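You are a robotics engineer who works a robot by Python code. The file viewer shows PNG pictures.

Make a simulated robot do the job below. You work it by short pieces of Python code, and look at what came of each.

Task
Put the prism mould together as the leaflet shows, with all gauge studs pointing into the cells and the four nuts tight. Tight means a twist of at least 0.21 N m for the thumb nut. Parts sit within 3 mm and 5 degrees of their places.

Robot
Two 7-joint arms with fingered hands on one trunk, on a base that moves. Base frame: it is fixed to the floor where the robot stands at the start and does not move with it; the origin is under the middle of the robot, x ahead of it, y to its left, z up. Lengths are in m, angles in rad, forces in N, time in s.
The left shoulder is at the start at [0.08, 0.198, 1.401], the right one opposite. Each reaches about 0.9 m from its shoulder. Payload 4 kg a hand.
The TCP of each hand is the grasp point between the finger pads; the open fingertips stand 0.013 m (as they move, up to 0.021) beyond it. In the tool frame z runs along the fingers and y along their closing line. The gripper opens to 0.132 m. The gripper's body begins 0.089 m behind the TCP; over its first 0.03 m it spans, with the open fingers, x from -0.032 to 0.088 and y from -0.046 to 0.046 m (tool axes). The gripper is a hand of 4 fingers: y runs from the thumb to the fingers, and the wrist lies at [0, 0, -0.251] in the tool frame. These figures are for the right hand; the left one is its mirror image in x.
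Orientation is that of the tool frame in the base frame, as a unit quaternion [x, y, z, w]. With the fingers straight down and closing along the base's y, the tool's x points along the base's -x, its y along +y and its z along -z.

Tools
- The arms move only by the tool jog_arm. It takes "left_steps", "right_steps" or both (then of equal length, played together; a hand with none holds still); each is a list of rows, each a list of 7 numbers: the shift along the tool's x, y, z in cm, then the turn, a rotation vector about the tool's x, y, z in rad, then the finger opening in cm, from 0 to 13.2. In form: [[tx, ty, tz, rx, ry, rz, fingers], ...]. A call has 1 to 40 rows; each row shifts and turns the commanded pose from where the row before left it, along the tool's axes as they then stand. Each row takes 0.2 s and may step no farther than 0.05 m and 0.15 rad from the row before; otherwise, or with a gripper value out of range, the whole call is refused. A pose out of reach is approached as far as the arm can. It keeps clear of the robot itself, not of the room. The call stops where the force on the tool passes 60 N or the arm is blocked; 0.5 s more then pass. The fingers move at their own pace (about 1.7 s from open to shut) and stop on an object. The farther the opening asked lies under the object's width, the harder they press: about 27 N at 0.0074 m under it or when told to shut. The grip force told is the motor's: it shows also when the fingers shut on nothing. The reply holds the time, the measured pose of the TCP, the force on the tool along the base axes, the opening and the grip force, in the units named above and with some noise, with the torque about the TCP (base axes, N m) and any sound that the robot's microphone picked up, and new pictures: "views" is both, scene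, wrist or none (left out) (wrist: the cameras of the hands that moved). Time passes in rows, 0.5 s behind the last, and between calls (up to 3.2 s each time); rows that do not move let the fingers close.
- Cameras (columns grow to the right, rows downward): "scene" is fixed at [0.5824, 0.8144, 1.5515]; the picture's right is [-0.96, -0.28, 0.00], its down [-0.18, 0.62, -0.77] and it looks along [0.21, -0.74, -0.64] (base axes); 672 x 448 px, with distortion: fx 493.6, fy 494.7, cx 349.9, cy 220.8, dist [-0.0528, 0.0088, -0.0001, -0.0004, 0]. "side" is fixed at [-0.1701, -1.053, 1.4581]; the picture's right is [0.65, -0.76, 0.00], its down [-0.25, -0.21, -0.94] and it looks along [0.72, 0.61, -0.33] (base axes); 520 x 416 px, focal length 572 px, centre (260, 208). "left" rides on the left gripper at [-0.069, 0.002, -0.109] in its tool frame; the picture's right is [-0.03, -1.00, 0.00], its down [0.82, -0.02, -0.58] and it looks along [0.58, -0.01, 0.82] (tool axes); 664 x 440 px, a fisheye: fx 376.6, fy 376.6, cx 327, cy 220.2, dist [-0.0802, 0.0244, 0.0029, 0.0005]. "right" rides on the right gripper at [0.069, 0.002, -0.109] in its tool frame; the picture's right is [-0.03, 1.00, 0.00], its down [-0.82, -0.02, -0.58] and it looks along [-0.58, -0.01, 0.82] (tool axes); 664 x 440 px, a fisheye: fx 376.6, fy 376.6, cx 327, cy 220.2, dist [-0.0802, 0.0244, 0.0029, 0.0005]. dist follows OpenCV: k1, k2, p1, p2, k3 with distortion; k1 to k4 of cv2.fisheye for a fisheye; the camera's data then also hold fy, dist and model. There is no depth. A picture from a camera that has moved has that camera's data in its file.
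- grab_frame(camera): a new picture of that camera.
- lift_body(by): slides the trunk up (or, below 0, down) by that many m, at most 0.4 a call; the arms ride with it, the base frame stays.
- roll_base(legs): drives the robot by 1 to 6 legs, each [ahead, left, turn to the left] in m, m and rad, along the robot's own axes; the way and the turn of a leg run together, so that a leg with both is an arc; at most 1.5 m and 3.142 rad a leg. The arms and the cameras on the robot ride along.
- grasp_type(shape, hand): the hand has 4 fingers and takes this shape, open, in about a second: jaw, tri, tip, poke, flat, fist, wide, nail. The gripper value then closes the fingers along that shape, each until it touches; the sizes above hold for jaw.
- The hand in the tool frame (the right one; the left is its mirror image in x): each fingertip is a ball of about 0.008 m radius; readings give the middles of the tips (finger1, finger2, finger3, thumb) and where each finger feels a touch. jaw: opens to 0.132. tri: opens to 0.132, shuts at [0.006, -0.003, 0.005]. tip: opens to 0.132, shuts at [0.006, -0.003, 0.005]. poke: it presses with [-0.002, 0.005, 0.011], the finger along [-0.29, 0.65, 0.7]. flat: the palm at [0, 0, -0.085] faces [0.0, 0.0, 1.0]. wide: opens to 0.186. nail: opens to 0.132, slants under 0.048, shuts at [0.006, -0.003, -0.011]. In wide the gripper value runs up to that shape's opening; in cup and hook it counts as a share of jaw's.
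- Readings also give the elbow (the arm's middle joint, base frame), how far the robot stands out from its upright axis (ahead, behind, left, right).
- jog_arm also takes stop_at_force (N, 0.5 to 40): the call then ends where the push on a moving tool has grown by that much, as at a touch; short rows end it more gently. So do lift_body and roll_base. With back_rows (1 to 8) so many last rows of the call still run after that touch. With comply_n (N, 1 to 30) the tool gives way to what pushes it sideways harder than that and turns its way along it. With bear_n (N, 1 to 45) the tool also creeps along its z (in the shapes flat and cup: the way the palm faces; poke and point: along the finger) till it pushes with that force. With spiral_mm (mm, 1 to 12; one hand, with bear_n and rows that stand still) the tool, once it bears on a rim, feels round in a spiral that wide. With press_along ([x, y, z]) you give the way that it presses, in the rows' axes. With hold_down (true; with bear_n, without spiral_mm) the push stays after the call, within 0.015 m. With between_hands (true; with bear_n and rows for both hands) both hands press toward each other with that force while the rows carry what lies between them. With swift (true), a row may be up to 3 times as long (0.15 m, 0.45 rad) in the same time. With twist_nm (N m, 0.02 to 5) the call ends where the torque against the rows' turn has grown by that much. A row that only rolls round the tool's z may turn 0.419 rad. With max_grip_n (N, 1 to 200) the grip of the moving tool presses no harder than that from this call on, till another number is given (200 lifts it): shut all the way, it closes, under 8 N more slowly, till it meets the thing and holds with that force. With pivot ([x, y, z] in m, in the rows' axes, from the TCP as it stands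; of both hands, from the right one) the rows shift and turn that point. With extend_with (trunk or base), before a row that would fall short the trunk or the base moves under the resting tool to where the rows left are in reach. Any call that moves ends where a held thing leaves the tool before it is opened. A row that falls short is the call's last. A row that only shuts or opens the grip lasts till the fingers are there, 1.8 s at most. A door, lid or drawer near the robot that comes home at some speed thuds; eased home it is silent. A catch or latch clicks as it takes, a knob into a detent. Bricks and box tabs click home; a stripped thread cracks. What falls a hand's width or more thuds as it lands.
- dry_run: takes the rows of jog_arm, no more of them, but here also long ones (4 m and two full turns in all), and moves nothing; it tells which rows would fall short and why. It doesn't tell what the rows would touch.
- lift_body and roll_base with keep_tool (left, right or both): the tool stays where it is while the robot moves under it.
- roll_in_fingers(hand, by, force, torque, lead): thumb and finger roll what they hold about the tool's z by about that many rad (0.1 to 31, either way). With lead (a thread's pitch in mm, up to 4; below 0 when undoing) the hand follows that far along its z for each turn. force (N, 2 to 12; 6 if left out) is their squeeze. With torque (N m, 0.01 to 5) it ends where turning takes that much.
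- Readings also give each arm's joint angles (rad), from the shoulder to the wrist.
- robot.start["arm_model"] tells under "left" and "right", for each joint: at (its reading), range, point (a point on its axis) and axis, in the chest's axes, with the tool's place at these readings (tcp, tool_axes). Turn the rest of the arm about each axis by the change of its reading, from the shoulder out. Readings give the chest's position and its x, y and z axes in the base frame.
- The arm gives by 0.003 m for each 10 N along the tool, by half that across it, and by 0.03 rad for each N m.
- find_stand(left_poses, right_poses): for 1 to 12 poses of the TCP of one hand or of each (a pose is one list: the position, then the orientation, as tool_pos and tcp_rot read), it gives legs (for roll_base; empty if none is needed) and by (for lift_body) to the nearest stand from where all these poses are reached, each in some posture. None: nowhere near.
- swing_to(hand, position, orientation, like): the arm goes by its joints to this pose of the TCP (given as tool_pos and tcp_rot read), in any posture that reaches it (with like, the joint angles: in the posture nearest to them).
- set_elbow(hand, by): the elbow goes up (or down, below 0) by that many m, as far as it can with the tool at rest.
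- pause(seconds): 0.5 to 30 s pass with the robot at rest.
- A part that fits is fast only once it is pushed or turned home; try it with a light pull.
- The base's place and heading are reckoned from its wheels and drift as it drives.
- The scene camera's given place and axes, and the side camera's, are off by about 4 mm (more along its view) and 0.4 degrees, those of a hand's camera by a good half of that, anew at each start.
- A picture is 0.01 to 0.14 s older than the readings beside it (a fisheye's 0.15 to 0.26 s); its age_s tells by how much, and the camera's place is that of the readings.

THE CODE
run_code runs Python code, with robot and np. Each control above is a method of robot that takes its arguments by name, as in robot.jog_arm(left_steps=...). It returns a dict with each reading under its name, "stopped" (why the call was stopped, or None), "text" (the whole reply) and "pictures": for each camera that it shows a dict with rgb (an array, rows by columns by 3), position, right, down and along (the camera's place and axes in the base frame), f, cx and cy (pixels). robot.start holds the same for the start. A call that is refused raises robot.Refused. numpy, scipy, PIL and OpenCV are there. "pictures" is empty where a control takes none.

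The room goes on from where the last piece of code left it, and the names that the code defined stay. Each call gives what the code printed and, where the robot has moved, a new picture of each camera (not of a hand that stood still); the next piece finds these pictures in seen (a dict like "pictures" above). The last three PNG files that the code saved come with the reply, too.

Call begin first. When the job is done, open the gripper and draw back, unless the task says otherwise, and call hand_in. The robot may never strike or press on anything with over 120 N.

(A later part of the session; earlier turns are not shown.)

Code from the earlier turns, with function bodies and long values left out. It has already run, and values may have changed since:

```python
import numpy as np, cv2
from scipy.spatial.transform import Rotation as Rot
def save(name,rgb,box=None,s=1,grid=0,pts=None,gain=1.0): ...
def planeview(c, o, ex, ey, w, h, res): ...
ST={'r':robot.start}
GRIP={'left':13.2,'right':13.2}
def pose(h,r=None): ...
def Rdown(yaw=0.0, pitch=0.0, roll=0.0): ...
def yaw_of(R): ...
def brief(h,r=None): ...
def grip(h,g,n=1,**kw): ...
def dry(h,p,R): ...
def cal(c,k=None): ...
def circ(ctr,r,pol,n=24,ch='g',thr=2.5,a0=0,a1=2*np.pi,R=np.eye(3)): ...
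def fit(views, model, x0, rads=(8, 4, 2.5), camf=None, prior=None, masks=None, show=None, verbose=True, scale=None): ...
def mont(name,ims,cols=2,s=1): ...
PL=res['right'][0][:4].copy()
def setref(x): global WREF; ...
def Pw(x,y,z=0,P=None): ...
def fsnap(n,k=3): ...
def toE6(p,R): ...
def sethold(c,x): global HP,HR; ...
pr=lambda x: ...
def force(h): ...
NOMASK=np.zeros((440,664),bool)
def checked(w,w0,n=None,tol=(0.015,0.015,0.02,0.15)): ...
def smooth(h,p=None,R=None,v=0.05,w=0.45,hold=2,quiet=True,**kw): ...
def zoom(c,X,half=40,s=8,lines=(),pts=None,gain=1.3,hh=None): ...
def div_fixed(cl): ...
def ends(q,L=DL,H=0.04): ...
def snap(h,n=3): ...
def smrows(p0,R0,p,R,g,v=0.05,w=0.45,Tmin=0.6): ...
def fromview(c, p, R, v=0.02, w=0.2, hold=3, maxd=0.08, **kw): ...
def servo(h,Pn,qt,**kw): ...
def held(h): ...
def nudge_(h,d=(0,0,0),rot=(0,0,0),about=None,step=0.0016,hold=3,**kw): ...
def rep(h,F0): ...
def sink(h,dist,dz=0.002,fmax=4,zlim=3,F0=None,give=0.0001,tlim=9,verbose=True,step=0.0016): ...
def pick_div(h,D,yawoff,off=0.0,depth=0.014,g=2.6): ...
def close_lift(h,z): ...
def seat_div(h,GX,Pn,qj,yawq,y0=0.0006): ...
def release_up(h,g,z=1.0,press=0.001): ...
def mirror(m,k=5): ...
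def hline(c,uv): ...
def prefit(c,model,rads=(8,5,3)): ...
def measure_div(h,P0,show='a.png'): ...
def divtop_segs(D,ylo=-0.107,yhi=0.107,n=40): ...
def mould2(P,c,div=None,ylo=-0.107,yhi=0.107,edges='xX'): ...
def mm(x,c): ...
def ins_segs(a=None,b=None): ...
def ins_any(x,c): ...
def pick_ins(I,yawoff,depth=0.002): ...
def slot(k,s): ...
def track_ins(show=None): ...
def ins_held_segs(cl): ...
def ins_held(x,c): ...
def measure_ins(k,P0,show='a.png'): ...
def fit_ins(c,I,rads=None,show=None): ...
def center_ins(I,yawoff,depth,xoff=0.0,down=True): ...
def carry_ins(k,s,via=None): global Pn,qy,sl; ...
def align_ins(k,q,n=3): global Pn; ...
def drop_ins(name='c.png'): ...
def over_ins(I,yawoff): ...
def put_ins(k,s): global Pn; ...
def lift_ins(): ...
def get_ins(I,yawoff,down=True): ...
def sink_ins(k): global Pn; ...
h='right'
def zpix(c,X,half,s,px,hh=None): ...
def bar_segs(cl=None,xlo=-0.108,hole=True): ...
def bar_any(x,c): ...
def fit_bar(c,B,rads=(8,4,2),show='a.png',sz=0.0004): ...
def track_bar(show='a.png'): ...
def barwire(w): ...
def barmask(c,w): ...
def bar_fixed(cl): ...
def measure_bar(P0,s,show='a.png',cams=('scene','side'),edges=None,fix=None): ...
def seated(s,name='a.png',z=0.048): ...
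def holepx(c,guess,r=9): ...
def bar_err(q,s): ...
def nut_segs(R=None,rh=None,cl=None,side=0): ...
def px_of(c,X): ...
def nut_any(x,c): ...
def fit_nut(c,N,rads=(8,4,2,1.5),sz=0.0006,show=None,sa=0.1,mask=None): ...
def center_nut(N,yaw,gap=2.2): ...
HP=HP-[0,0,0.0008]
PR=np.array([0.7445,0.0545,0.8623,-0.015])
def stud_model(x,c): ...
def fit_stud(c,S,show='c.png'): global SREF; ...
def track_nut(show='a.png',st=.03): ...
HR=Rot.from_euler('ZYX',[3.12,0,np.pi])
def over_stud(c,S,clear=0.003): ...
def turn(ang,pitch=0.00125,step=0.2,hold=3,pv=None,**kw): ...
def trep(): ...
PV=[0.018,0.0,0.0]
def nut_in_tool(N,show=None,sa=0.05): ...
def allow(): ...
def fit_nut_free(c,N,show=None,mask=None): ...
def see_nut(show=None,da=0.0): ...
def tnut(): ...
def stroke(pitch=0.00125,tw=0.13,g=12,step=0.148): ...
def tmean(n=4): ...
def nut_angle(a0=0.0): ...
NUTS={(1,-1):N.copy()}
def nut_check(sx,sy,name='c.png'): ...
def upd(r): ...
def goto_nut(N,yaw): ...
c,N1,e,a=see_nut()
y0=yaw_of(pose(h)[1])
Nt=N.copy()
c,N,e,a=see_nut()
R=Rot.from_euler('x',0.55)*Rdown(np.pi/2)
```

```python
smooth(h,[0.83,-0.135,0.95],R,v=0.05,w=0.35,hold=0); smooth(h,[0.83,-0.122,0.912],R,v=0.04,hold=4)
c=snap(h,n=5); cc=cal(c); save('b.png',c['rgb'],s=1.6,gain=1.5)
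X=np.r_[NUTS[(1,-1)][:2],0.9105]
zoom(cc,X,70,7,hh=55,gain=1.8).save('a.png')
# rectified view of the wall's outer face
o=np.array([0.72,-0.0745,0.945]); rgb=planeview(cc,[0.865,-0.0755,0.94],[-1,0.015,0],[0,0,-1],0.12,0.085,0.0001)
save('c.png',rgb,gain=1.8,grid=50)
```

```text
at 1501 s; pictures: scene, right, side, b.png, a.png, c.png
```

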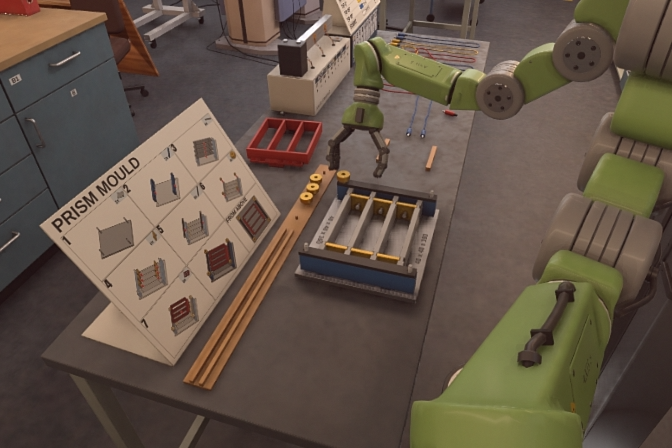

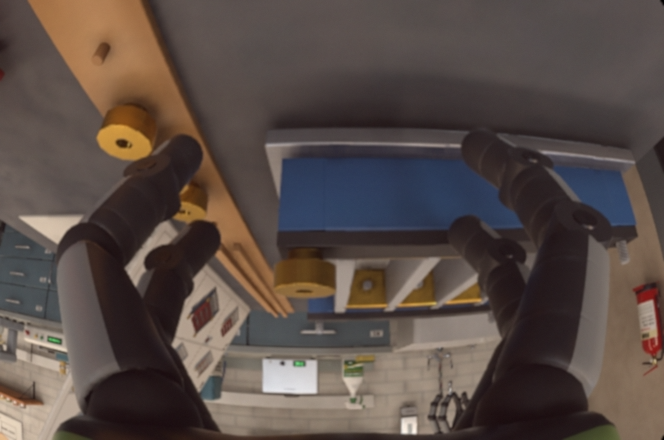

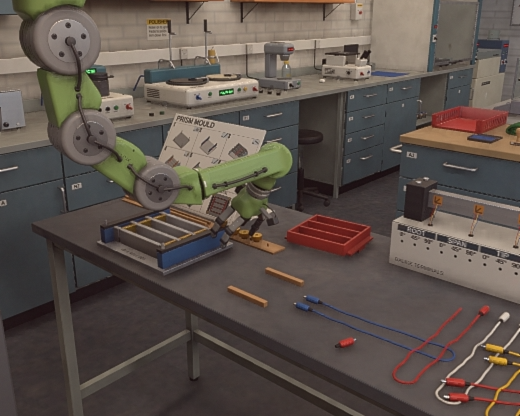

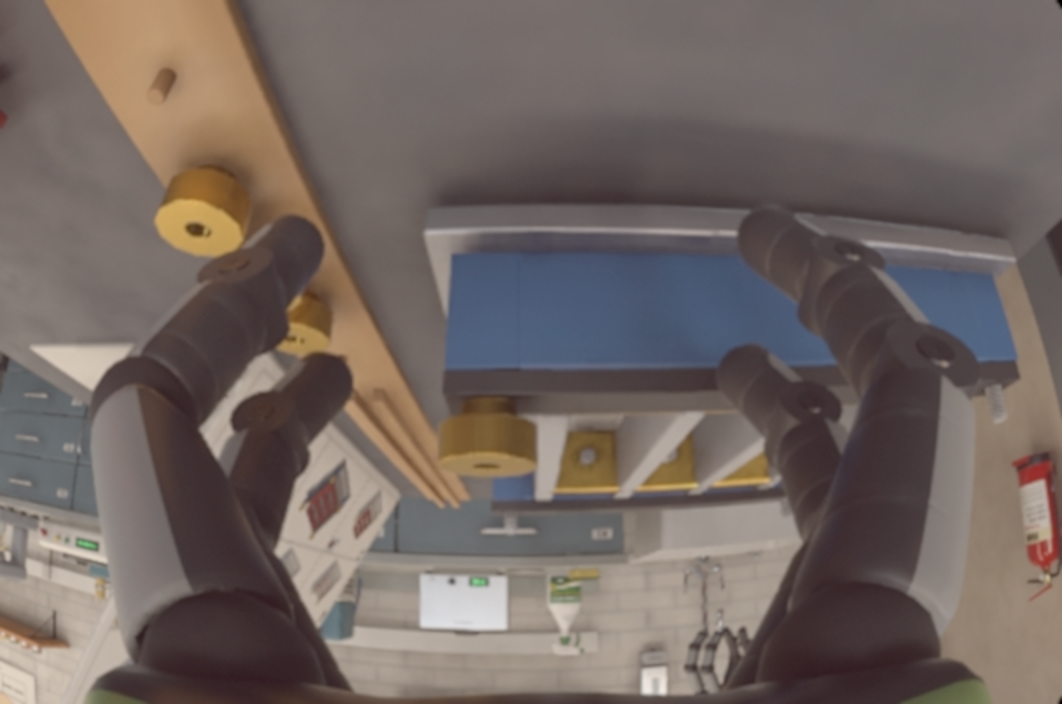

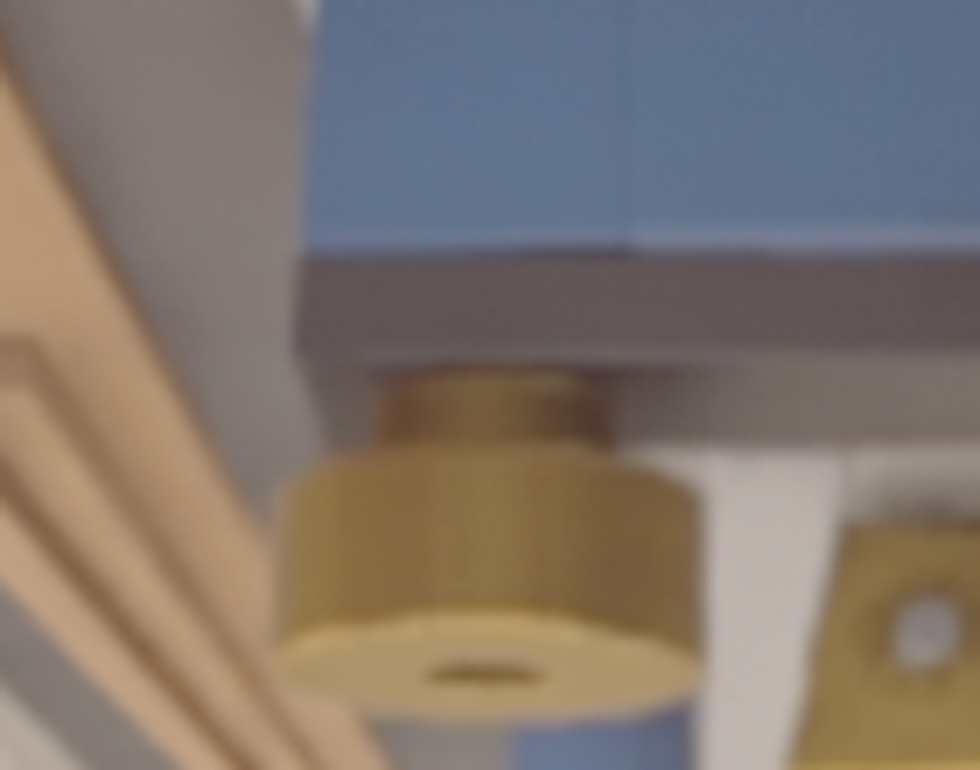

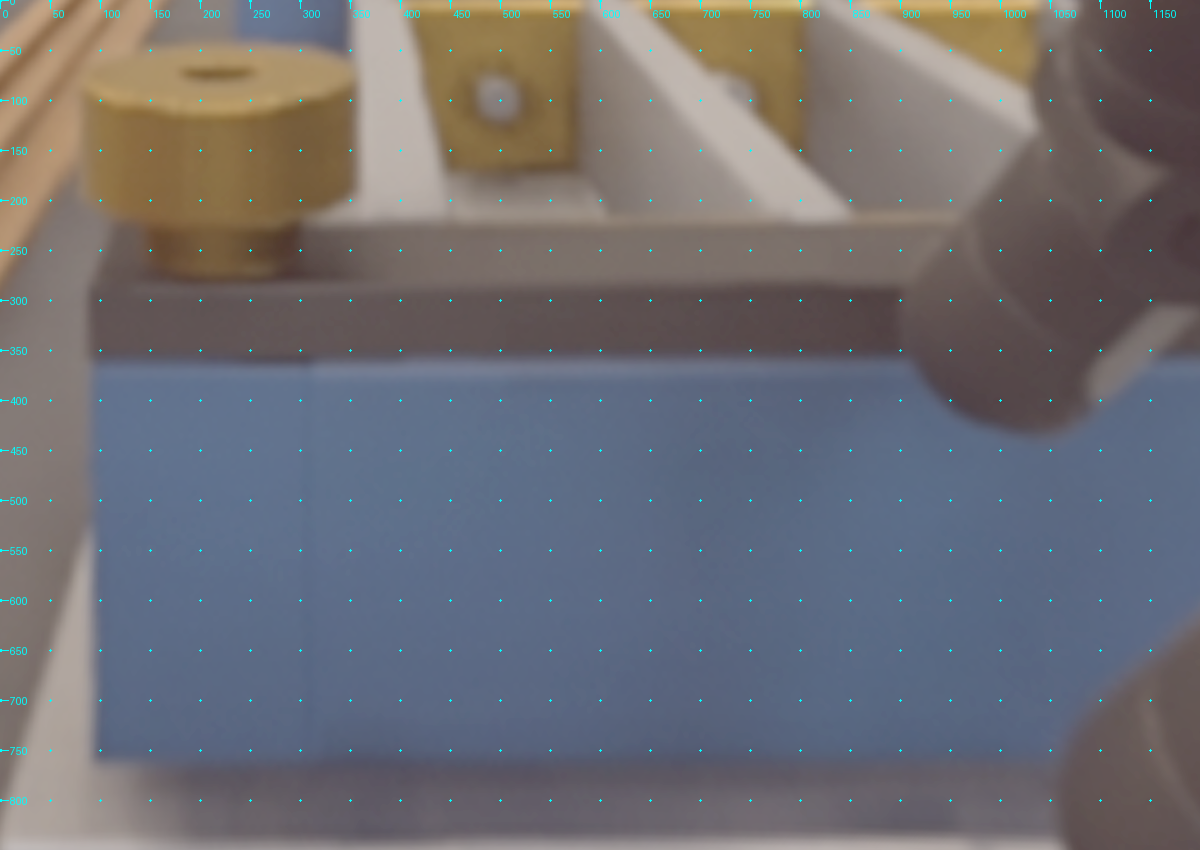

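```python
smooth(h,[0.84,-0.135,0.96],R,v=0.05,hold=0); grip(h,3.9,quiet=True)
smooth(h,[0.92,-0.135,0.96],Rdown(0.3),v=0.06,w=0.4,hold=0)
smooth(h,[0.93,-0.131,0.93],Rdown(-1.32),v=0.06,w=0.45,hold=0)
N=goto_nut(np.array([0.927,-0.1138,0.8748,0.25-np.pi/2]),-1.32)
c,N,e,a=see_nut('a.png'); print(N,e,a); save('b.png',c['rgb'],s=1.5,gain=1.3)
```

```text
at nut e [-0.4 -0.2 -0. ] a -0.016
[ 0.9281 -0.1154  0.8715 -1.3189] [-0.0003 -0.0002 -0.0001] 0.004673509506900153
at 1517 s; pictures: scene, right, side, a.png, b.png
```

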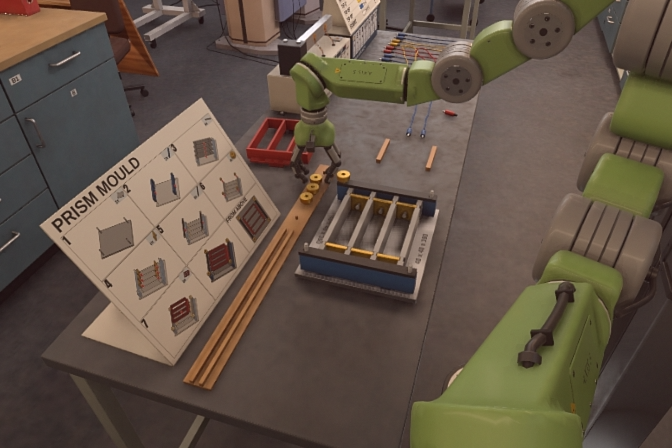

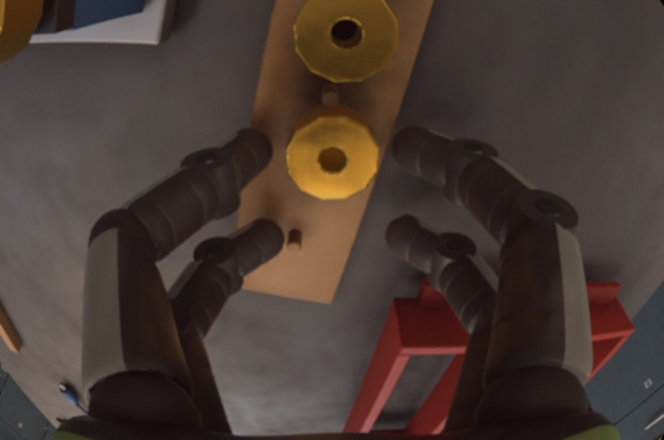

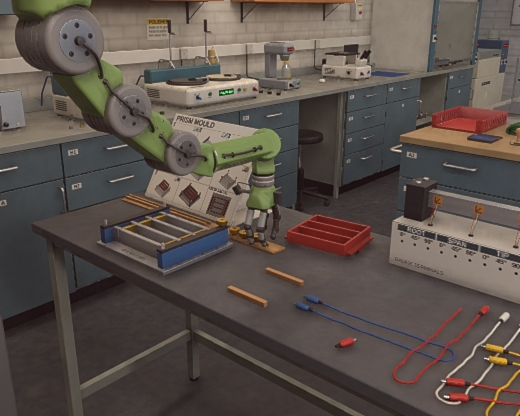

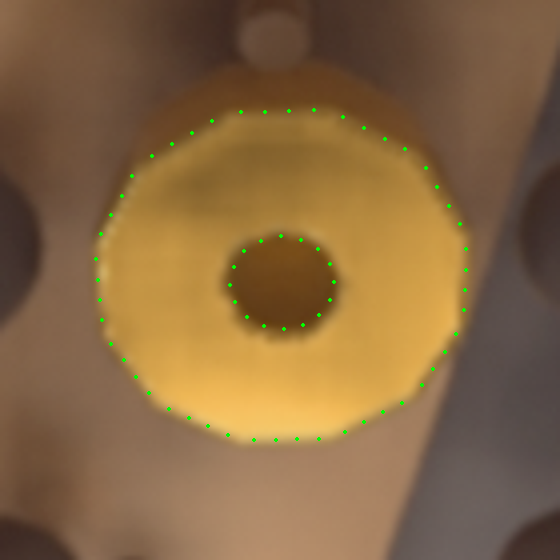

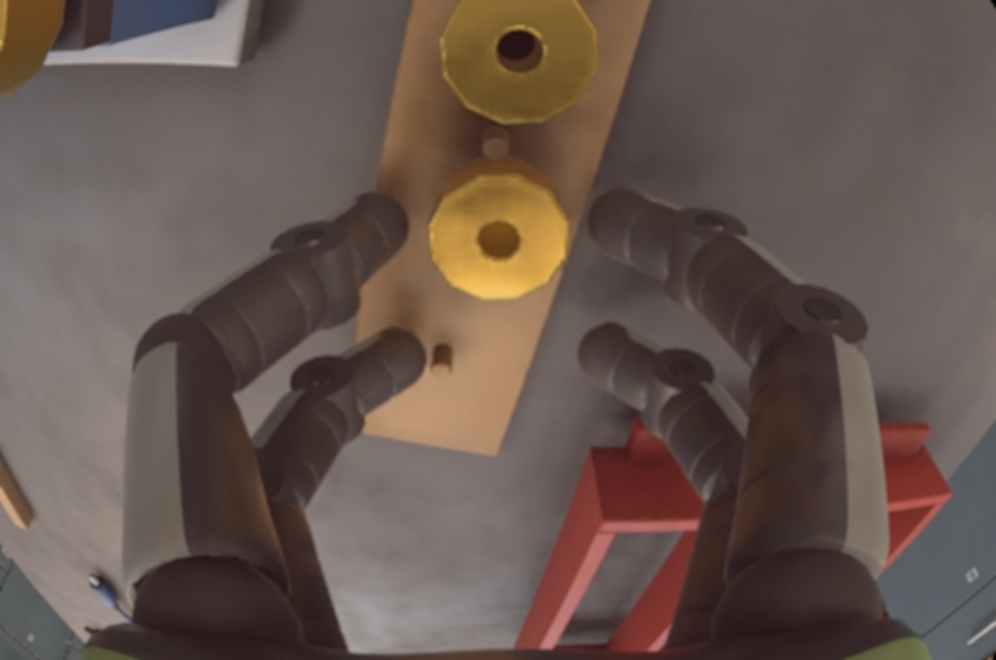

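```python
nudge_(h,[0,0,0.022],step=0.005,hold=0)
N=goto_nut(N,N[3]+np.pi/6)
c,N,e,a=see_nut(); print(N,e,a); save('b.png',c['rgb'],s=1.5,gain=1.3)
```

```text
at nut e [ 0.4  0.  -0.4] a -0.006
[ 0.9286 -0.1138  0.8744 -0.8048] [ 0.0004  0.     -0.0004] -0.0072079859353130216
at 1523 s; pictures: scene, right, side, b.png
```

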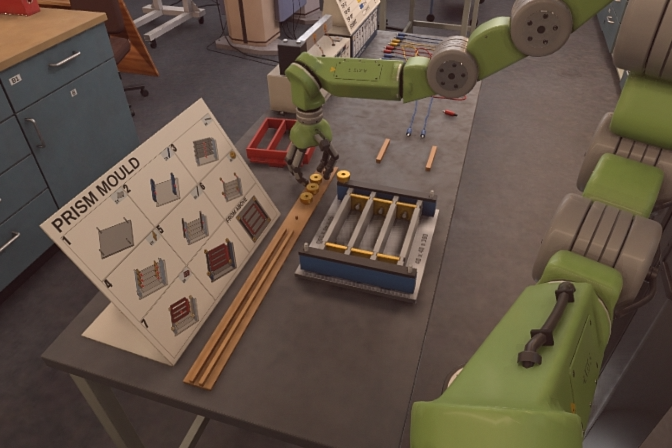

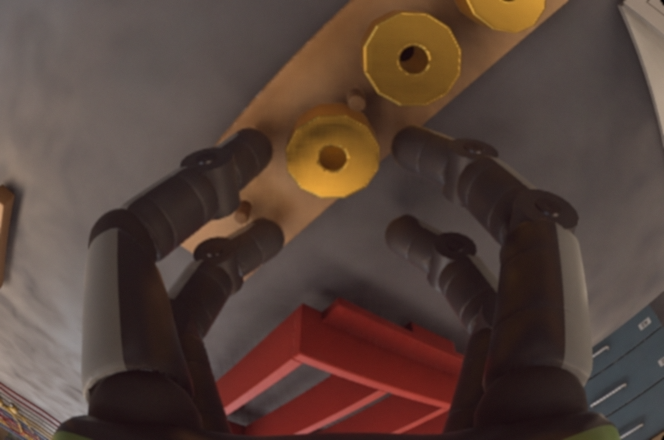

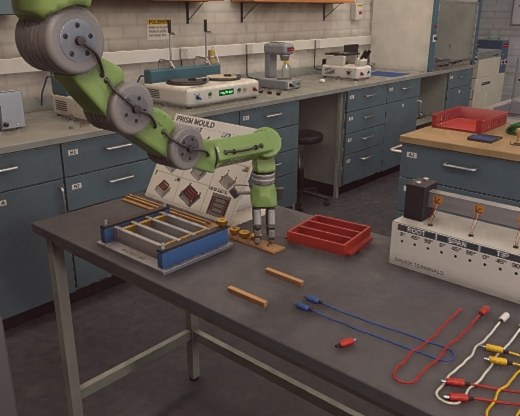

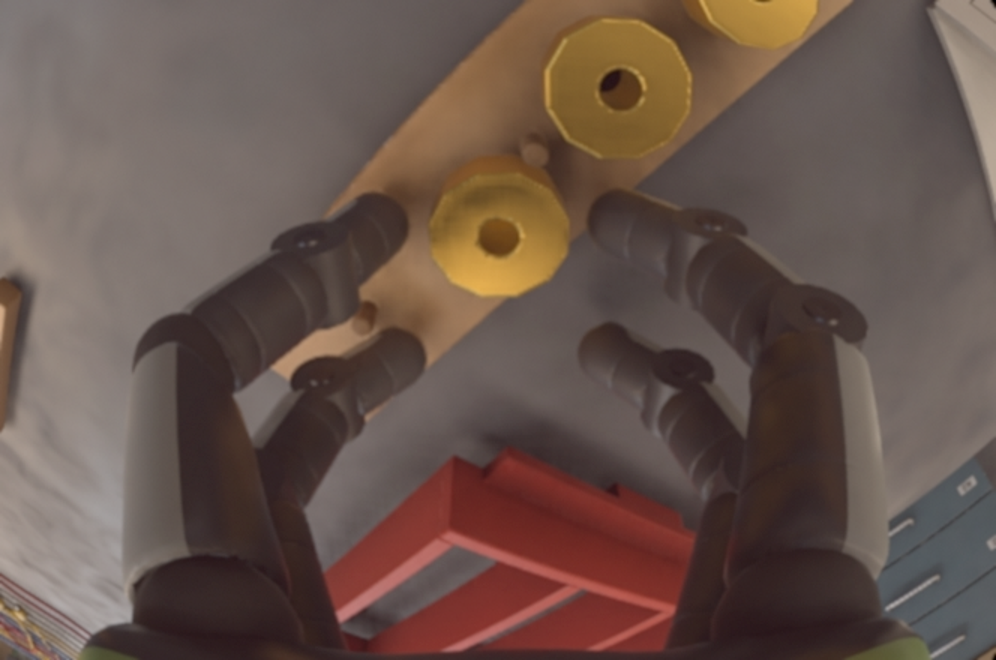

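```python
def track_nut(show='a.png',st=.03):
    h='right'; c=snap(h); w0=toE6(*held(h)); setref(w0); c['mask']=NOMASK
    w=fit([c],nut_any,w0,rads=(6,3,2,1.5),prior=lambda x:(x-w0)/[.003,.003,.002,.1,st,st]*.5,verbose=False); checked(w,w0,tol=(.006,.006,.005,.3)); sethold(c,w)
    r=ST['r']; print('  t',r['t'],'hand',np.round(HP*1000,1),np.round(HR.as_euler('ZYX'),3),'gap',r[h+'_finger_gap'],r[h+'_finger_force'],'F',force(h))
    if show:
        cc=cal(c); zoom(cc,w[:3],70,4,pts=np.vstack([s['X'] for s in nut_any(w,cc)]),gain=1.4).save(show)
    return c,w
def take_nut():
    h='right'; c,N,e,a=see_nut(); sethold(c,N)
    grip(h,0.0,quiet=True,max_grip_n=8); grip(h,0.0,n=4,quiet=True); T=ST['r']['right_touch']; print('  touch',T)
    assert T[0] is not None and T[3] is not None and abs(T[0][1]-T[3][1]-0.028)<0.004
    track_nut(None)
    r=nudge_(h,[0,0,0.014],step=0.002,stop_at_force=5)
    if r['stopped']: brief(h); raise RuntimeError('stuck')
    track_nut(None); p0,R0=pose(h); smooth(h,[p0[0],p0[1],0.968],v=0.035,hold=0)
def view_stud(sx,sy,yaw=0.0):
    h='right'; S=Pw(sx*0.1,sy*0.118,0.0645,PR); R=Rdown(yaw); p=S+[0,0,0.032]-R.apply(np.array(PV)+[0.028,0,0])
    smooth(h,[p[0],p[1],0.968],R,v=0.06,w=0.35,hold=0); smooth(h,p,R,v=0.03,hold=3)
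    c,w=track_nut(); save('b.png',c['rgb'],s=1.5,gain=1.3); S=fit_stud(c,S); print('  stud',S,'nut',w); return c,S,w
take_nut(); c,S,w=view_stud(-1,1)
```

```text
touch [[0.0189, 0.0154, 0.0042], None, None, [0.0178, -0.015, 0.0048]]
  t 1525.2 hand [19.3 -0.3 -1.4] [ 3.128 -0.027 -3.129] gap 0.0178 8.2 F [0.11 0.05 0.1 ]
  t 1527.9 hand [19.3  0.  -1.4] [ 3.115 -0.029 -3.136] gap 0.0179 8.1 F [ 0.07 -0.11 -0.76]
  t 1539.8 hand [19.4 -0.1 -1.9] [ 3.046 -0.006 -3.132] gap 0.0178 7.7 F [-0.23  0.31 -0.73]
  stud [0.6454 0.1735 0.9267] nut [0.6724 0.1738 0.961  0.0945 0.0039 0.0121]
at 1540 s; pictures: scene, right, side, a.png, b.png, c.png
```

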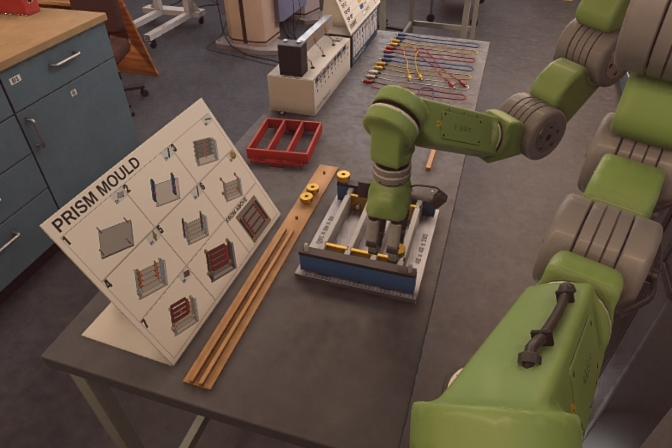

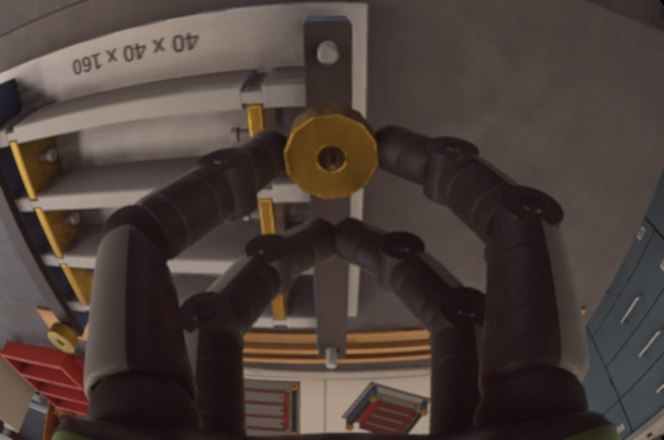

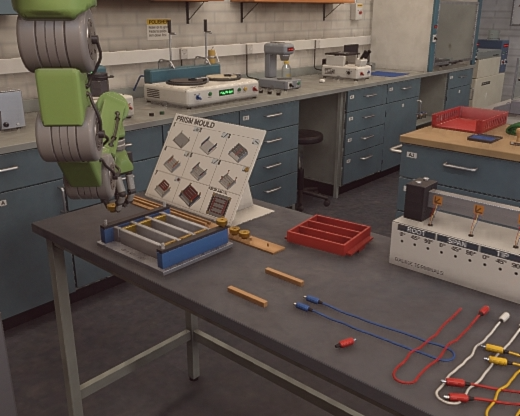

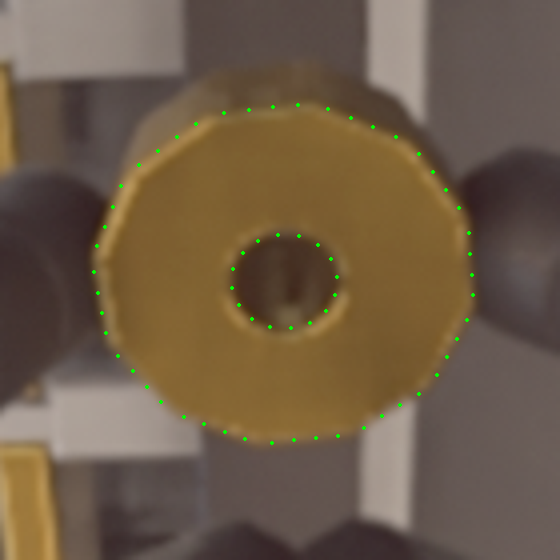

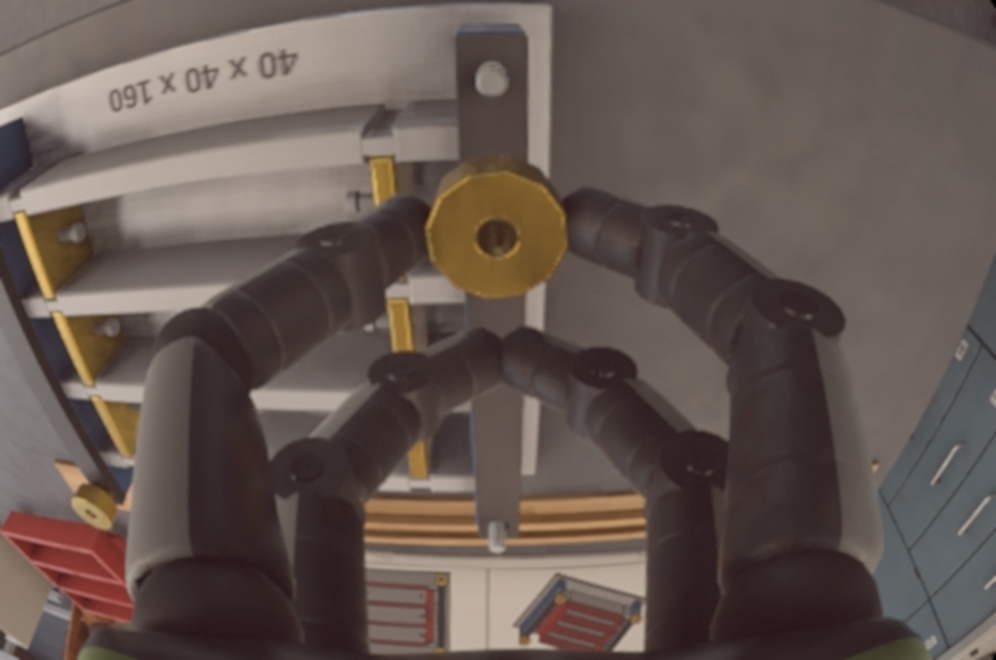

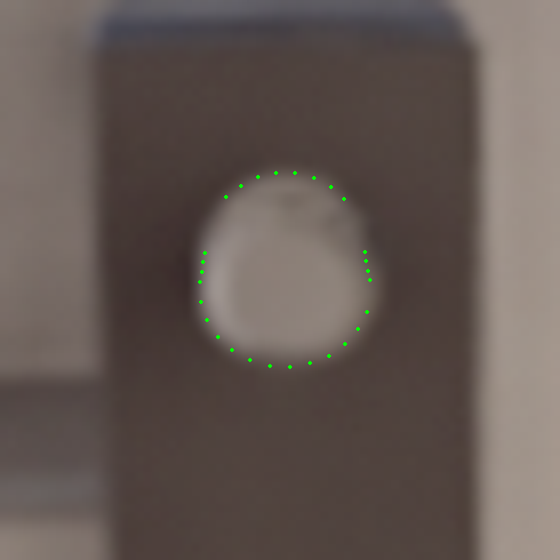

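```python
def onto_stud(c,S):
    h='right'; R=Rdown(yaw_of(c['tR'])); off=HP+np.array([-0.0002,0,0.020]); p=S+[0,0,0.003]-R.apply(off)
    fromview(c,p+[0,0,0.004],R,v=0.03,hold=0); nudge_(h,[0,0,-0.004],hold=1)
    st,F0=sink(h,0.014,dz=.0014,fmax=4,zlim=1.5,give=0.0002); print(st); return st,F0
st,F0=onto_stud(c,S); brief(h)
c,w=track_nut(); print(w)
cs=fsnap('side'); cz=fsnap('scene'); X=Pw(-.1,.118,.063,PL)
mont('c.png',[zoom(v,X,22,12,gain=1.5,pts=np.vstack([circ(X,.003,0,10)['X'],circ(X-[0,0,.015],.008,0,20)['X']])) for v in(cs,cz)],2)
```

```text
[0.6652 0.1742 0.9468] F [ 0.4  0.1 -0.3] T [0.02, 0.0, 0.01] 
   [0.6644 0.1738 0.9454] F [ 0.4  0.4 -0.1] T [0.03, -0.02, 0.01] 
   [0.6644 0.1739 0.9447] F [-0.   0.2  0.1] T [0.01, -0.02, -0.02] 
   [0.6646 0.1738 0.9434] F [0.  0.2 0.1] T [0.0, 0.01, -0.01] 
   [0.6658 0.1735 0.941 ] F [ 0.3  0.4 -0.3] T [0.02, -0.01, -0.02] 
   [0.6654 0.1725 0.9395] F [ 0.5  0.3 -0.1] T [0.0, -0.04, -0.03] 
   [0.6648 0.1744 0.9393] F [ 0.1  0.3 -0. ] T [0.01, 0.01, -0.02] 
   [0.6652 0.1722 0.937 ] F [ 0.3  0.5 -0.3] T [-0.01, 0.02, -0.06] 
   [0.6652 0.1725 0.9355] F [0.2 0.3 0.4] T [-0.01, -0.02, 0.01] 
   [0.6646 0.1738 0.9343] F [ 0.3  0.4 -0.6] T [0.02, -0.01, -0.02] 
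end
right t 1556.6 pos [0.6646 0.1738 0.9343] yaw -0.2 z [ 0.002  0.006 -1.   ] F [0.0, 0.0, -1.5] T [0.02, -0.01, -0.02] gap 0.0171 grip 7.7 stop None
    right_touch: [[0.0199, 0.0151, 0.0045], -, -, [0.016, -0.0149, 0.0049]]
    right joints allow a turn about the tool's z of: [1.571, -4.712]
  t 1556.6 hand [19.2  0.1 -1.5] [ 2.991 -0.005 -3.137] gap 0.0171 7.7 F [ 0.06  0.07 -1.29]
[0.6458 0.1744 0.9358 0.1509 0.0021 0.0096]
at 1557 s; pictures: scene, right, side, a.png, c.png
```

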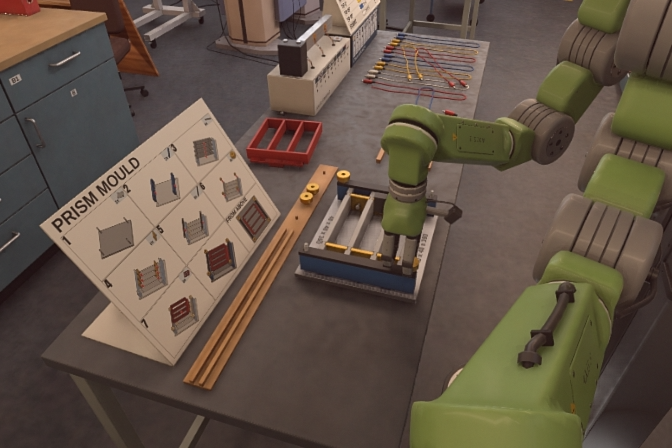

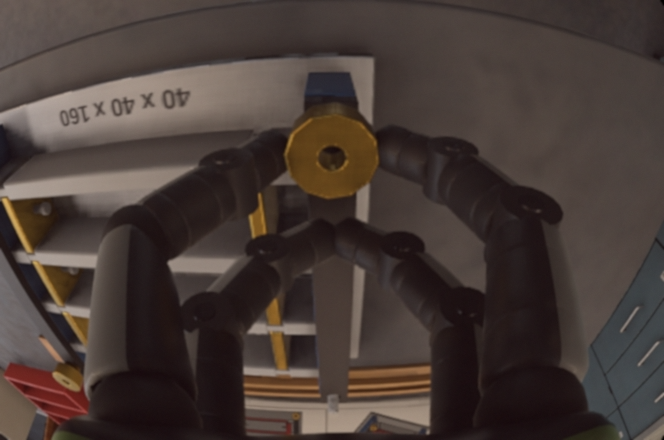

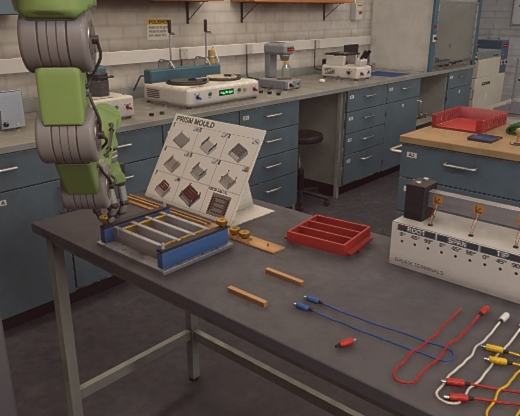

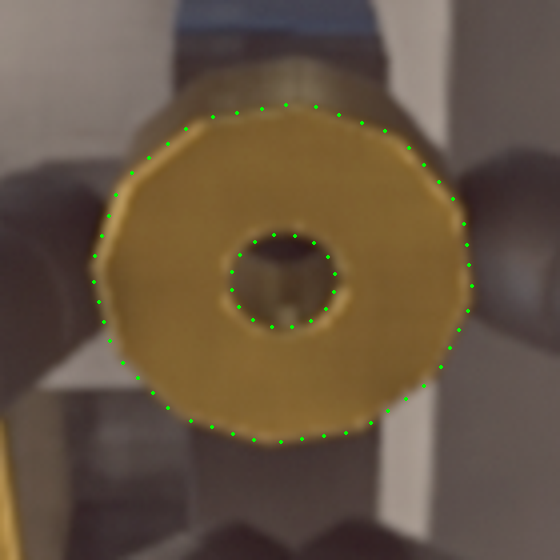

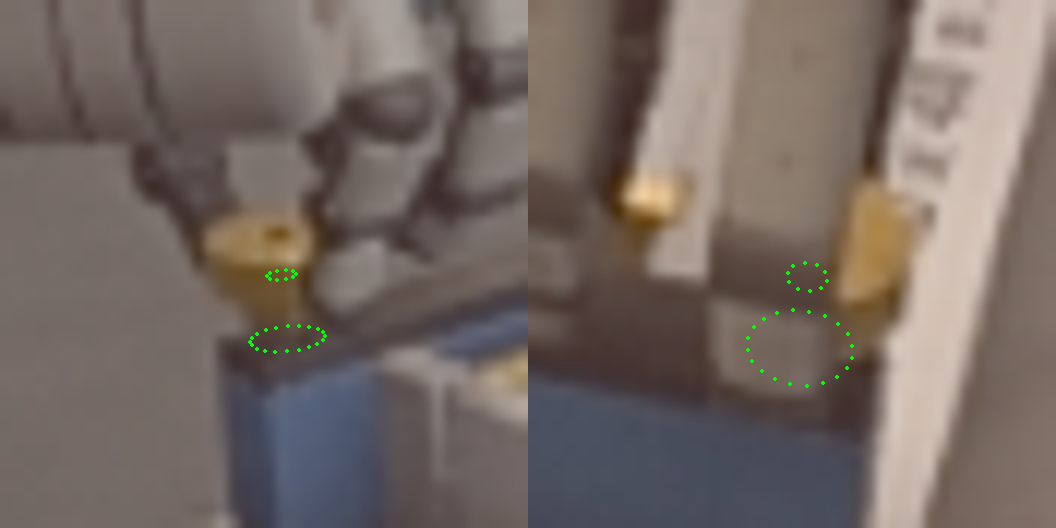

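```python
def start_thread(F0):
    h='right'
    st,_=sink(h,0.005,dz=.001,fmax=4,zlim=1.5,give=0.0002,F0=F0); print(st); assert st!='end'
    fw=min(allow()[0]-0.3,5.3)
    r=turn(fw,step=0.1 if fw<3.5 else 0.145,twist_nm=0.13); trep(); assert not r['stopped']
    grip(h,3.9,n=2,quiet=True)
start_thread(F0)
for i in range(2):
    done=stroke()
    if done: break
if not done: c,N,e,a=see_nut('a.png'); print(np.round(e*1000,1),a,N)
```

```text
[0.6646 0.1742 0.9339] F [-0.2 -0.9  1.5] T [0.03, 0.02, -0.01] 
   [0.6646 0.1746 0.9335] F [ 1.3 -1.4  3.6] T [0.03, 0.03, 0.01] 
force
   [0.6514 0.1563 0.9332] yaw -1.27 Ftool [-1.6  0.1 -2. ] T [0.03, 0.02, 0.02] gap 0.017 7.8  []
 start e [-1.  -0.6 -1.9] a 0.22 top 0.9342 back 5.46
 wound e [-1.4  0.  -2. ] a 0.03 top 0.9337 [5.934, -0.524]
   [0.652  0.1555 0.9332] yaw -1.29 Ftool [-0.7 -0.2 -0.3] T [-0.01, 0.01, 0.01] gap 0.015 12.0  []
   fw 5.48 turned 5.47 Tnut 0.01
 start e [0.5 0.1 0.8] a 0.08 top 0.9333 back 5.32
 wound e [0.3 0.1 1.3] a -0.01 top 0.9329 [5.76, -0.698]
   [0.6487 0.1553 0.9317] yaw -1.43 Ftool [-1.  -0.7  0.5] T [-0.1, 0.0, 0.01] gap 0.0155 12.3  []
   fw 5.46 turned 5.46 Tnut -0.00
[-0.1  0.7  0.9] -0.037411275356664 [ 0.647   0.1732  0.9319 -1.4623]
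at 1606 s; pictures: scene, right, side, a.png
```

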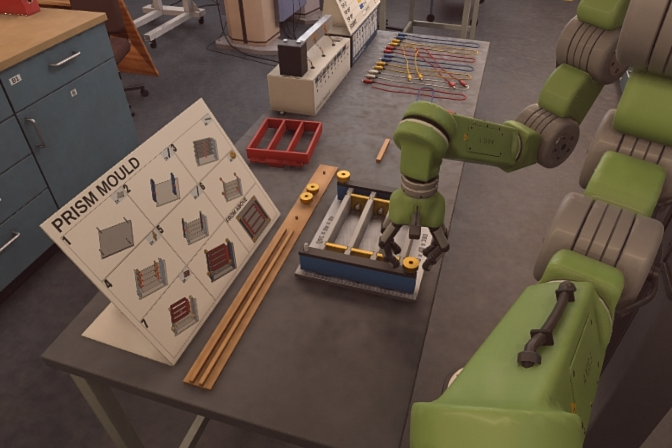

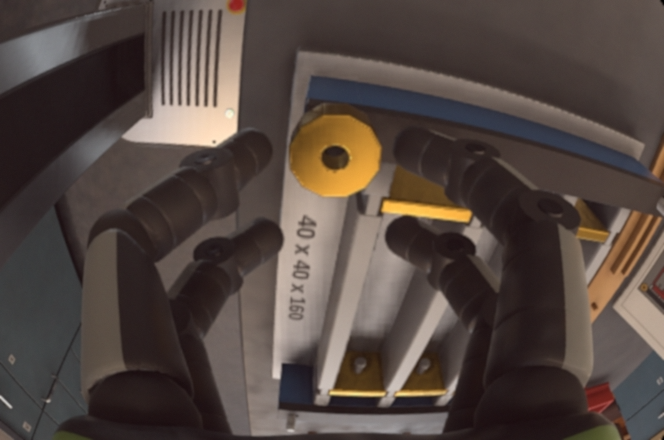

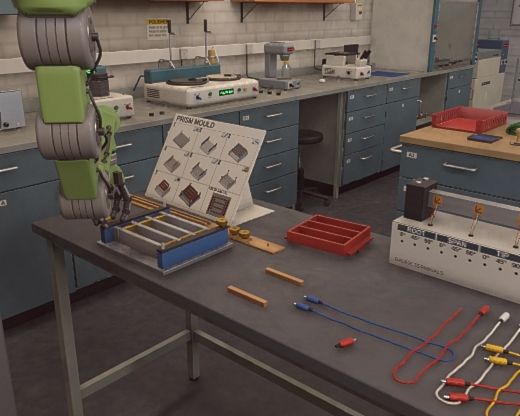

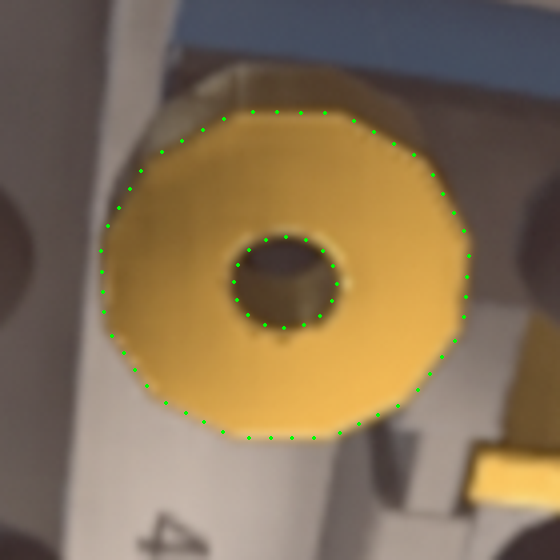

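```python
for i in range(4):
    done=stroke(step=0.148 if i<2 else 0.11)
    if done: break
c=snap(h); save('a.png',c['rgb'],s=1.5,gain=1.3); print(done,allow())
if done:
    a,N,e=nut_angle(); print('T %.3f'%tmean(),a,N,e)
```

```text
start e [-0.1  0.7  0.9] a -0.04 top 0.9318 back 5.72
Traceback (most recent call last):
  File "code151", line 2, in <module>
    done=stroke(step=0.148 if i<2 else 0.11)
  File "code138", line 7, in stroke
    r=turn(-back,pitch=0,step=0.148); assert not r['stopped'] and 'reach' not in r['text'],r['text']
  File "code133", line 5, in turn
    return upd(robot.jog_arm(right_steps=rows,pivot=list(PV if pv is None else pv),**kw))
               ~~~~~~~~~~~~~^^^^^^^^^^^^^^^^^^^^^^^^^^^^^^^^^^^^^^^^^^^^^^^^^^^^^^^^^^^^
Refused: the rows must be a list of 1 to 40 entries
at 1606 s; pictures: none, as the robot has not moved
```

```python
def turn(ang,pitch=0.00125,step=0.148,hold=3,pv=None,**kw):
    n=int(np.ceil(abs(ang)/step-1e-9)); a=ang/n; assert n<=40; hold=min(hold,40-n)
    rows=[[0,0,100*pitch*a/(2*np.pi),0,0,a,GRIP['right']]]*n+[[0]*6+[GRIP['right']]]*hold
    return upd(robot.jog_arm(right_steps=rows,pivot=list(PV if pv is None else pv),**kw))
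for i in range(4):
    done=stroke(step=0.148 if i<2 else 0.11)
    if done: break
c=snap(h); save('a.png',c['rgb'],s=1.5,gain=1.3); print(done,allow())
if done:
    a,N,e=nut_angle(); print('T %.3f'%tmean(),a,N,e)
```

```text
start e [-0.1  0.7  0.9] a -0.04 top 0.9318 back 5.72
 wound e [-0.1  0.1  1.8] a 0.01 top 0.9323 [5.934, -0.349]
   [0.6537 0.1561 0.9295] yaw -1.17 Ftool [-0.1 -0.1 -0. ] T [-0.02, -0.01, 0.06] gap 0.0153 11.9  []
   fw 5.48 turned 5.48 Tnut 0.06
 start e [ 0.  -0.1  0.4] a 0.07 top 0.9310 back 5.30
 wound e [0.9 0.5 0.2] a 0.01 top 0.9315 [5.76, -0.524]
   [0.6503 0.1569 0.93  ] yaw -1.33 Ftool [-1.7 -0.8  0. ] T [0.01, -0.01, 0.07] gap 0.014 11.8  []
   fw 5.46 turned 5.46 Tnut 0.06
 start e [-0.8 -0.3  1.3] a -0.02 top 0.9298 back 5.22
 wound e [-0.5  0.1  1.6] a 0.02 top 0.9295 [5.585, -0.873]
   [0.6642 0.1753 0.9295] yaw 0.12 Ftool [ 1.1  0.3 -0. ] T [0.03, -0.03, 0.07] gap 0.0155 11.9 stopped in row 35 (right hand): the torque grew by the amount asked; the commanded pose is []
   fw 4.07 turned 3.77 Tnut 0.08
True [1.745, -4.538]
T 0.080 -0.10504100735849523 [0.6456 0.1735 0.9304 0.0167] [ 0.0006 -0.0002 -0.0012]
at 1670 s; pictures: scene, right, side, a.png
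```

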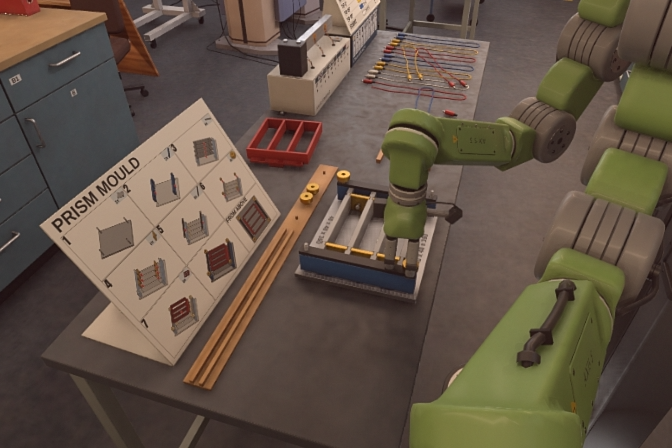

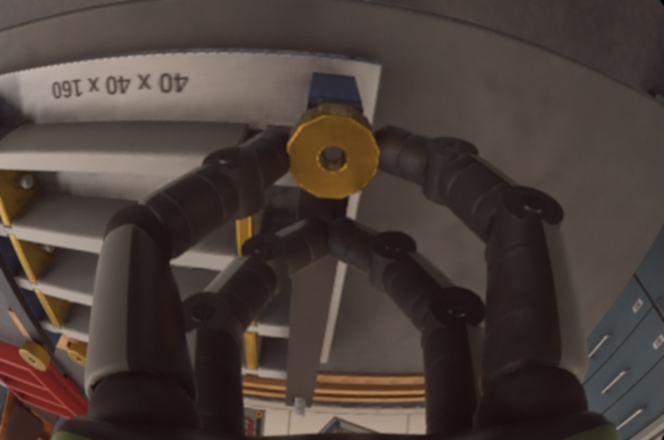

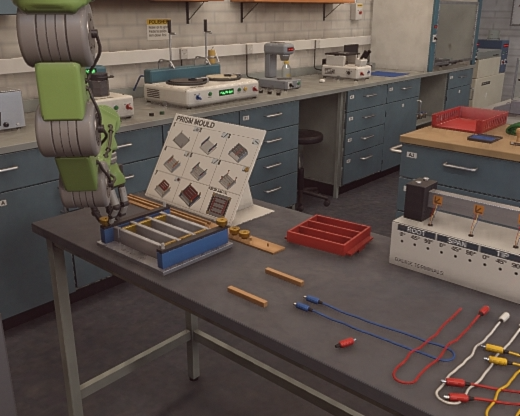

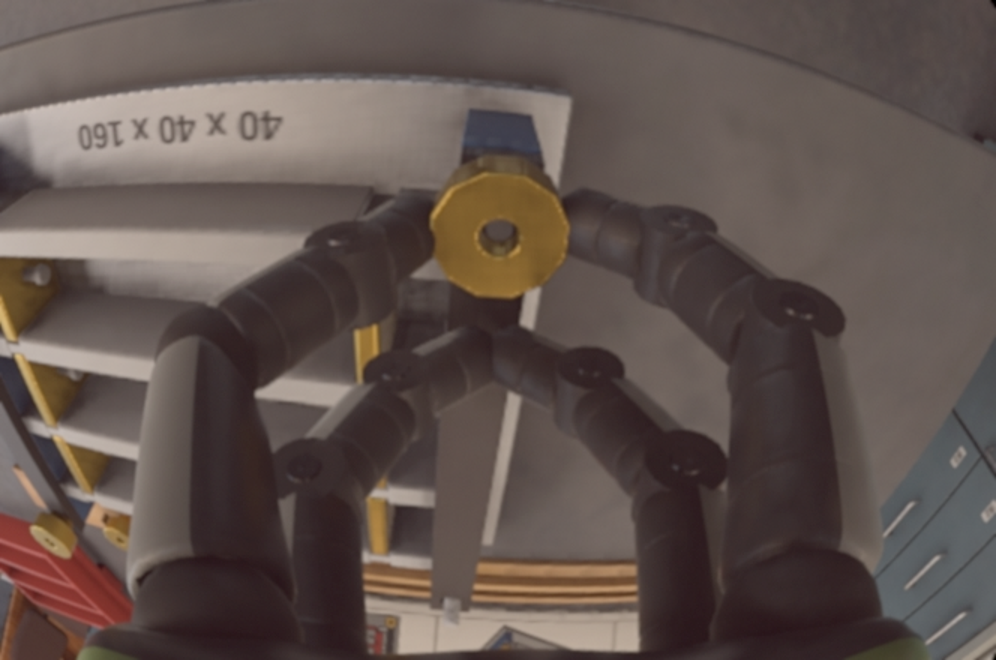

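```python
def regrip(back=0.0,g=20):
    h='right'
    if GRIP[h]<1: grip(h,3.9,n=3,quiet=True)
    c,N,e,a=see_nut(); b=a+round(back/(np.pi/6))*np.pi/6
    if abs(b)>0.01: r=turn(-b,pitch=0); assert 'reach' not in r['text']
    c,N,e,a=see_nut(); assert np.abs(e).max()<0.004
    e2=np.where(np.abs(e)>[0.0004,0.0004,0.0006],e,0)
    if np.any(e2): nudge_(h,c['tR'].apply(e2),hold=2)
    c,N,e,a=see_nut(); print('  regrip e',np.round(e*1000,1),'a %.3f'%a,N,allow())
    grip(h,0.0,quiet=True,max_grip_n=g); grip(h,0.0,n=3,quiet=True); return N,a
def tighten(Tmax,n=30,d=0.06,N1=None,a=0.0,log=None):
    h='right'; y0=yaw_of(pose(h)[1]); a0=a; T=0; tot=0
    for i in range(n):
        dd=d if T<Tmax-0.12 else min(d,0.035)
        r=turn(dd,step=0.03,hold=1); tot+=dd; assert 'reach' not in r['text']; t0=tnut(); T=tmean(4); a,N,e=nut_angle(a)
        print('  turn %.3f'%tot,'T0 %.2f T %.3f'%(t0,T),'a %.3f'%a,'nut moved %.3f'%(tot-(a-a0)),'top %.4f'%N[2],'grip',ST['r']['right_finger_force'],np.round(force(h),1))
        if T>Tmax or a-a0>0.19: break
    return T,a,N
N1,a=regrip(back=1.57)
T,a,N=tighten(0.33,n=26,a=a)
```

```text
regrip e [ 0.3  0.5 -0.2] a -0.010 [0.6454 0.1731 0.9292 1.582 ] [3.142, -3.142]
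  turn 0.060 T0 0.09 T 0.089 a -0.015 nut moved 0.065 top 0.9280 grip 19.5 [ 0.5 -2.2  0.2]
  turn 0.120 T0 0.11 T 0.092 a 0.002 nut moved 0.108 top 0.9285 grip 20.1 [0.8 0.5 0. ]
  turn 0.180 T0 0.15 T 0.077 a 0.005 nut moved 0.166 top 0.9291 grip 19.7 [ 1.9 -2.6 -0.9]
  turn 0.240 T0 0.11 T 0.090 a 0.031 nut moved 0.199 top 0.9294 grip 20.3 [ 0.8 -0.9 -0.9]
  turn 0.300 T0 0.14 T 0.108 a 0.021 nut moved 0.269 top 0.9299 grip 20.3 [ 1.3 -0.2 -0.9]
  turn 0.360 T0 0.16 T 0.143 a 0.041 nut moved 0.309 top 0.9302 grip 19.9 [ 1.4 -2.3 -0.4]
  turn 0.420 T0 0.15 T 0.118 a 0.005 nut moved 0.405 top 0.9303 grip 19.5 [ 2.2 -2.   0.2]
  turn 0.480 T0 0.21 T 0.135 a 0.017 nut moved 0.454 top 0.9296 grip 19.6 [ 1.8 -2.3 -0.2]
  turn 0.540 T0 0.19 T 0.134 a 0.002 nut moved 0.528 top 0.9287 grip 19.7 [ 0.9 -0.2 -0.2]
  turn 0.600 T0 0.16 T 0.111 a 0.009 nut moved 0.581 top 0.9300 grip 20.0 [ 2.1 -2.3 -0.4]
  turn 0.660 T0 0.19 T 0.149 a 0.020 nut moved 0.631 top 0.9295 grip 19.9 [ 0.5 -1.6 -0.6]
  turn 0.720 T0 0.22 T 0.166 a 0.031 nut moved 0.679 top 0.9300 grip 19.7 [ 0.8 -3.4 -0.7]
  turn 0.780 T0 0.28 T 0.186 a 0.046 nut moved 0.724 top 0.9299 grip 20.9 [ 0.  -0.4 -0.3]
  turn 0.840 T0 0.24 T 0.163 a 0.038 nut moved 0.793 top 0.9295 grip 20.0 [ 0.7 -3.1  0.1]
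  turn 0.900 T0 0.25 T 0.188 a 0.050 nut moved 0.840 top 0.9299 grip 20.0 [-0.1 -2.8 -1. ]
  turn 0.960 T0 0.22 T 0.219 a 0.065 nut moved 0.886 top 0.9296 grip 20.2 [-0.3 -2.1 -0.6]
  turn 0.995 T0 0.25 T 0.218 a 0.064 nut moved 0.921 top 0.9306 grip 19.8 [-0.4 -1.1 -0.3]
  turn 1.030 T0 0.24 T 0.214 a 0.062 nut moved 0.959 top 0.9299 grip 20.1 [-0.8 -0.6 -0.6]
  turn 1.065 T0 0.26 T 0.225 a 0.062 nut moved 0.993 top 0.9303 grip 20.2 [-0.8 -0.8 -1.4]
  turn 1.100 T0 0.26 T 0.238 a 0.069 nut moved 1.021 top 0.9291 grip 20.7 [-0.2 -2.5  0.1]
  turn 1.135 T0 0.25 T 0.268 a 0.075 nut moved 1.050 top 0.9291 grip 20.2 [-0.1 -0.5  0.4]
  turn 1.170 T0 0.36 T 0.339 a 0.098 nut moved 1.062 top 0.9300 grip 20.2 [ 0.2 -3.1 -0.3]
at 1748 s; pictures: scene, right, side
```

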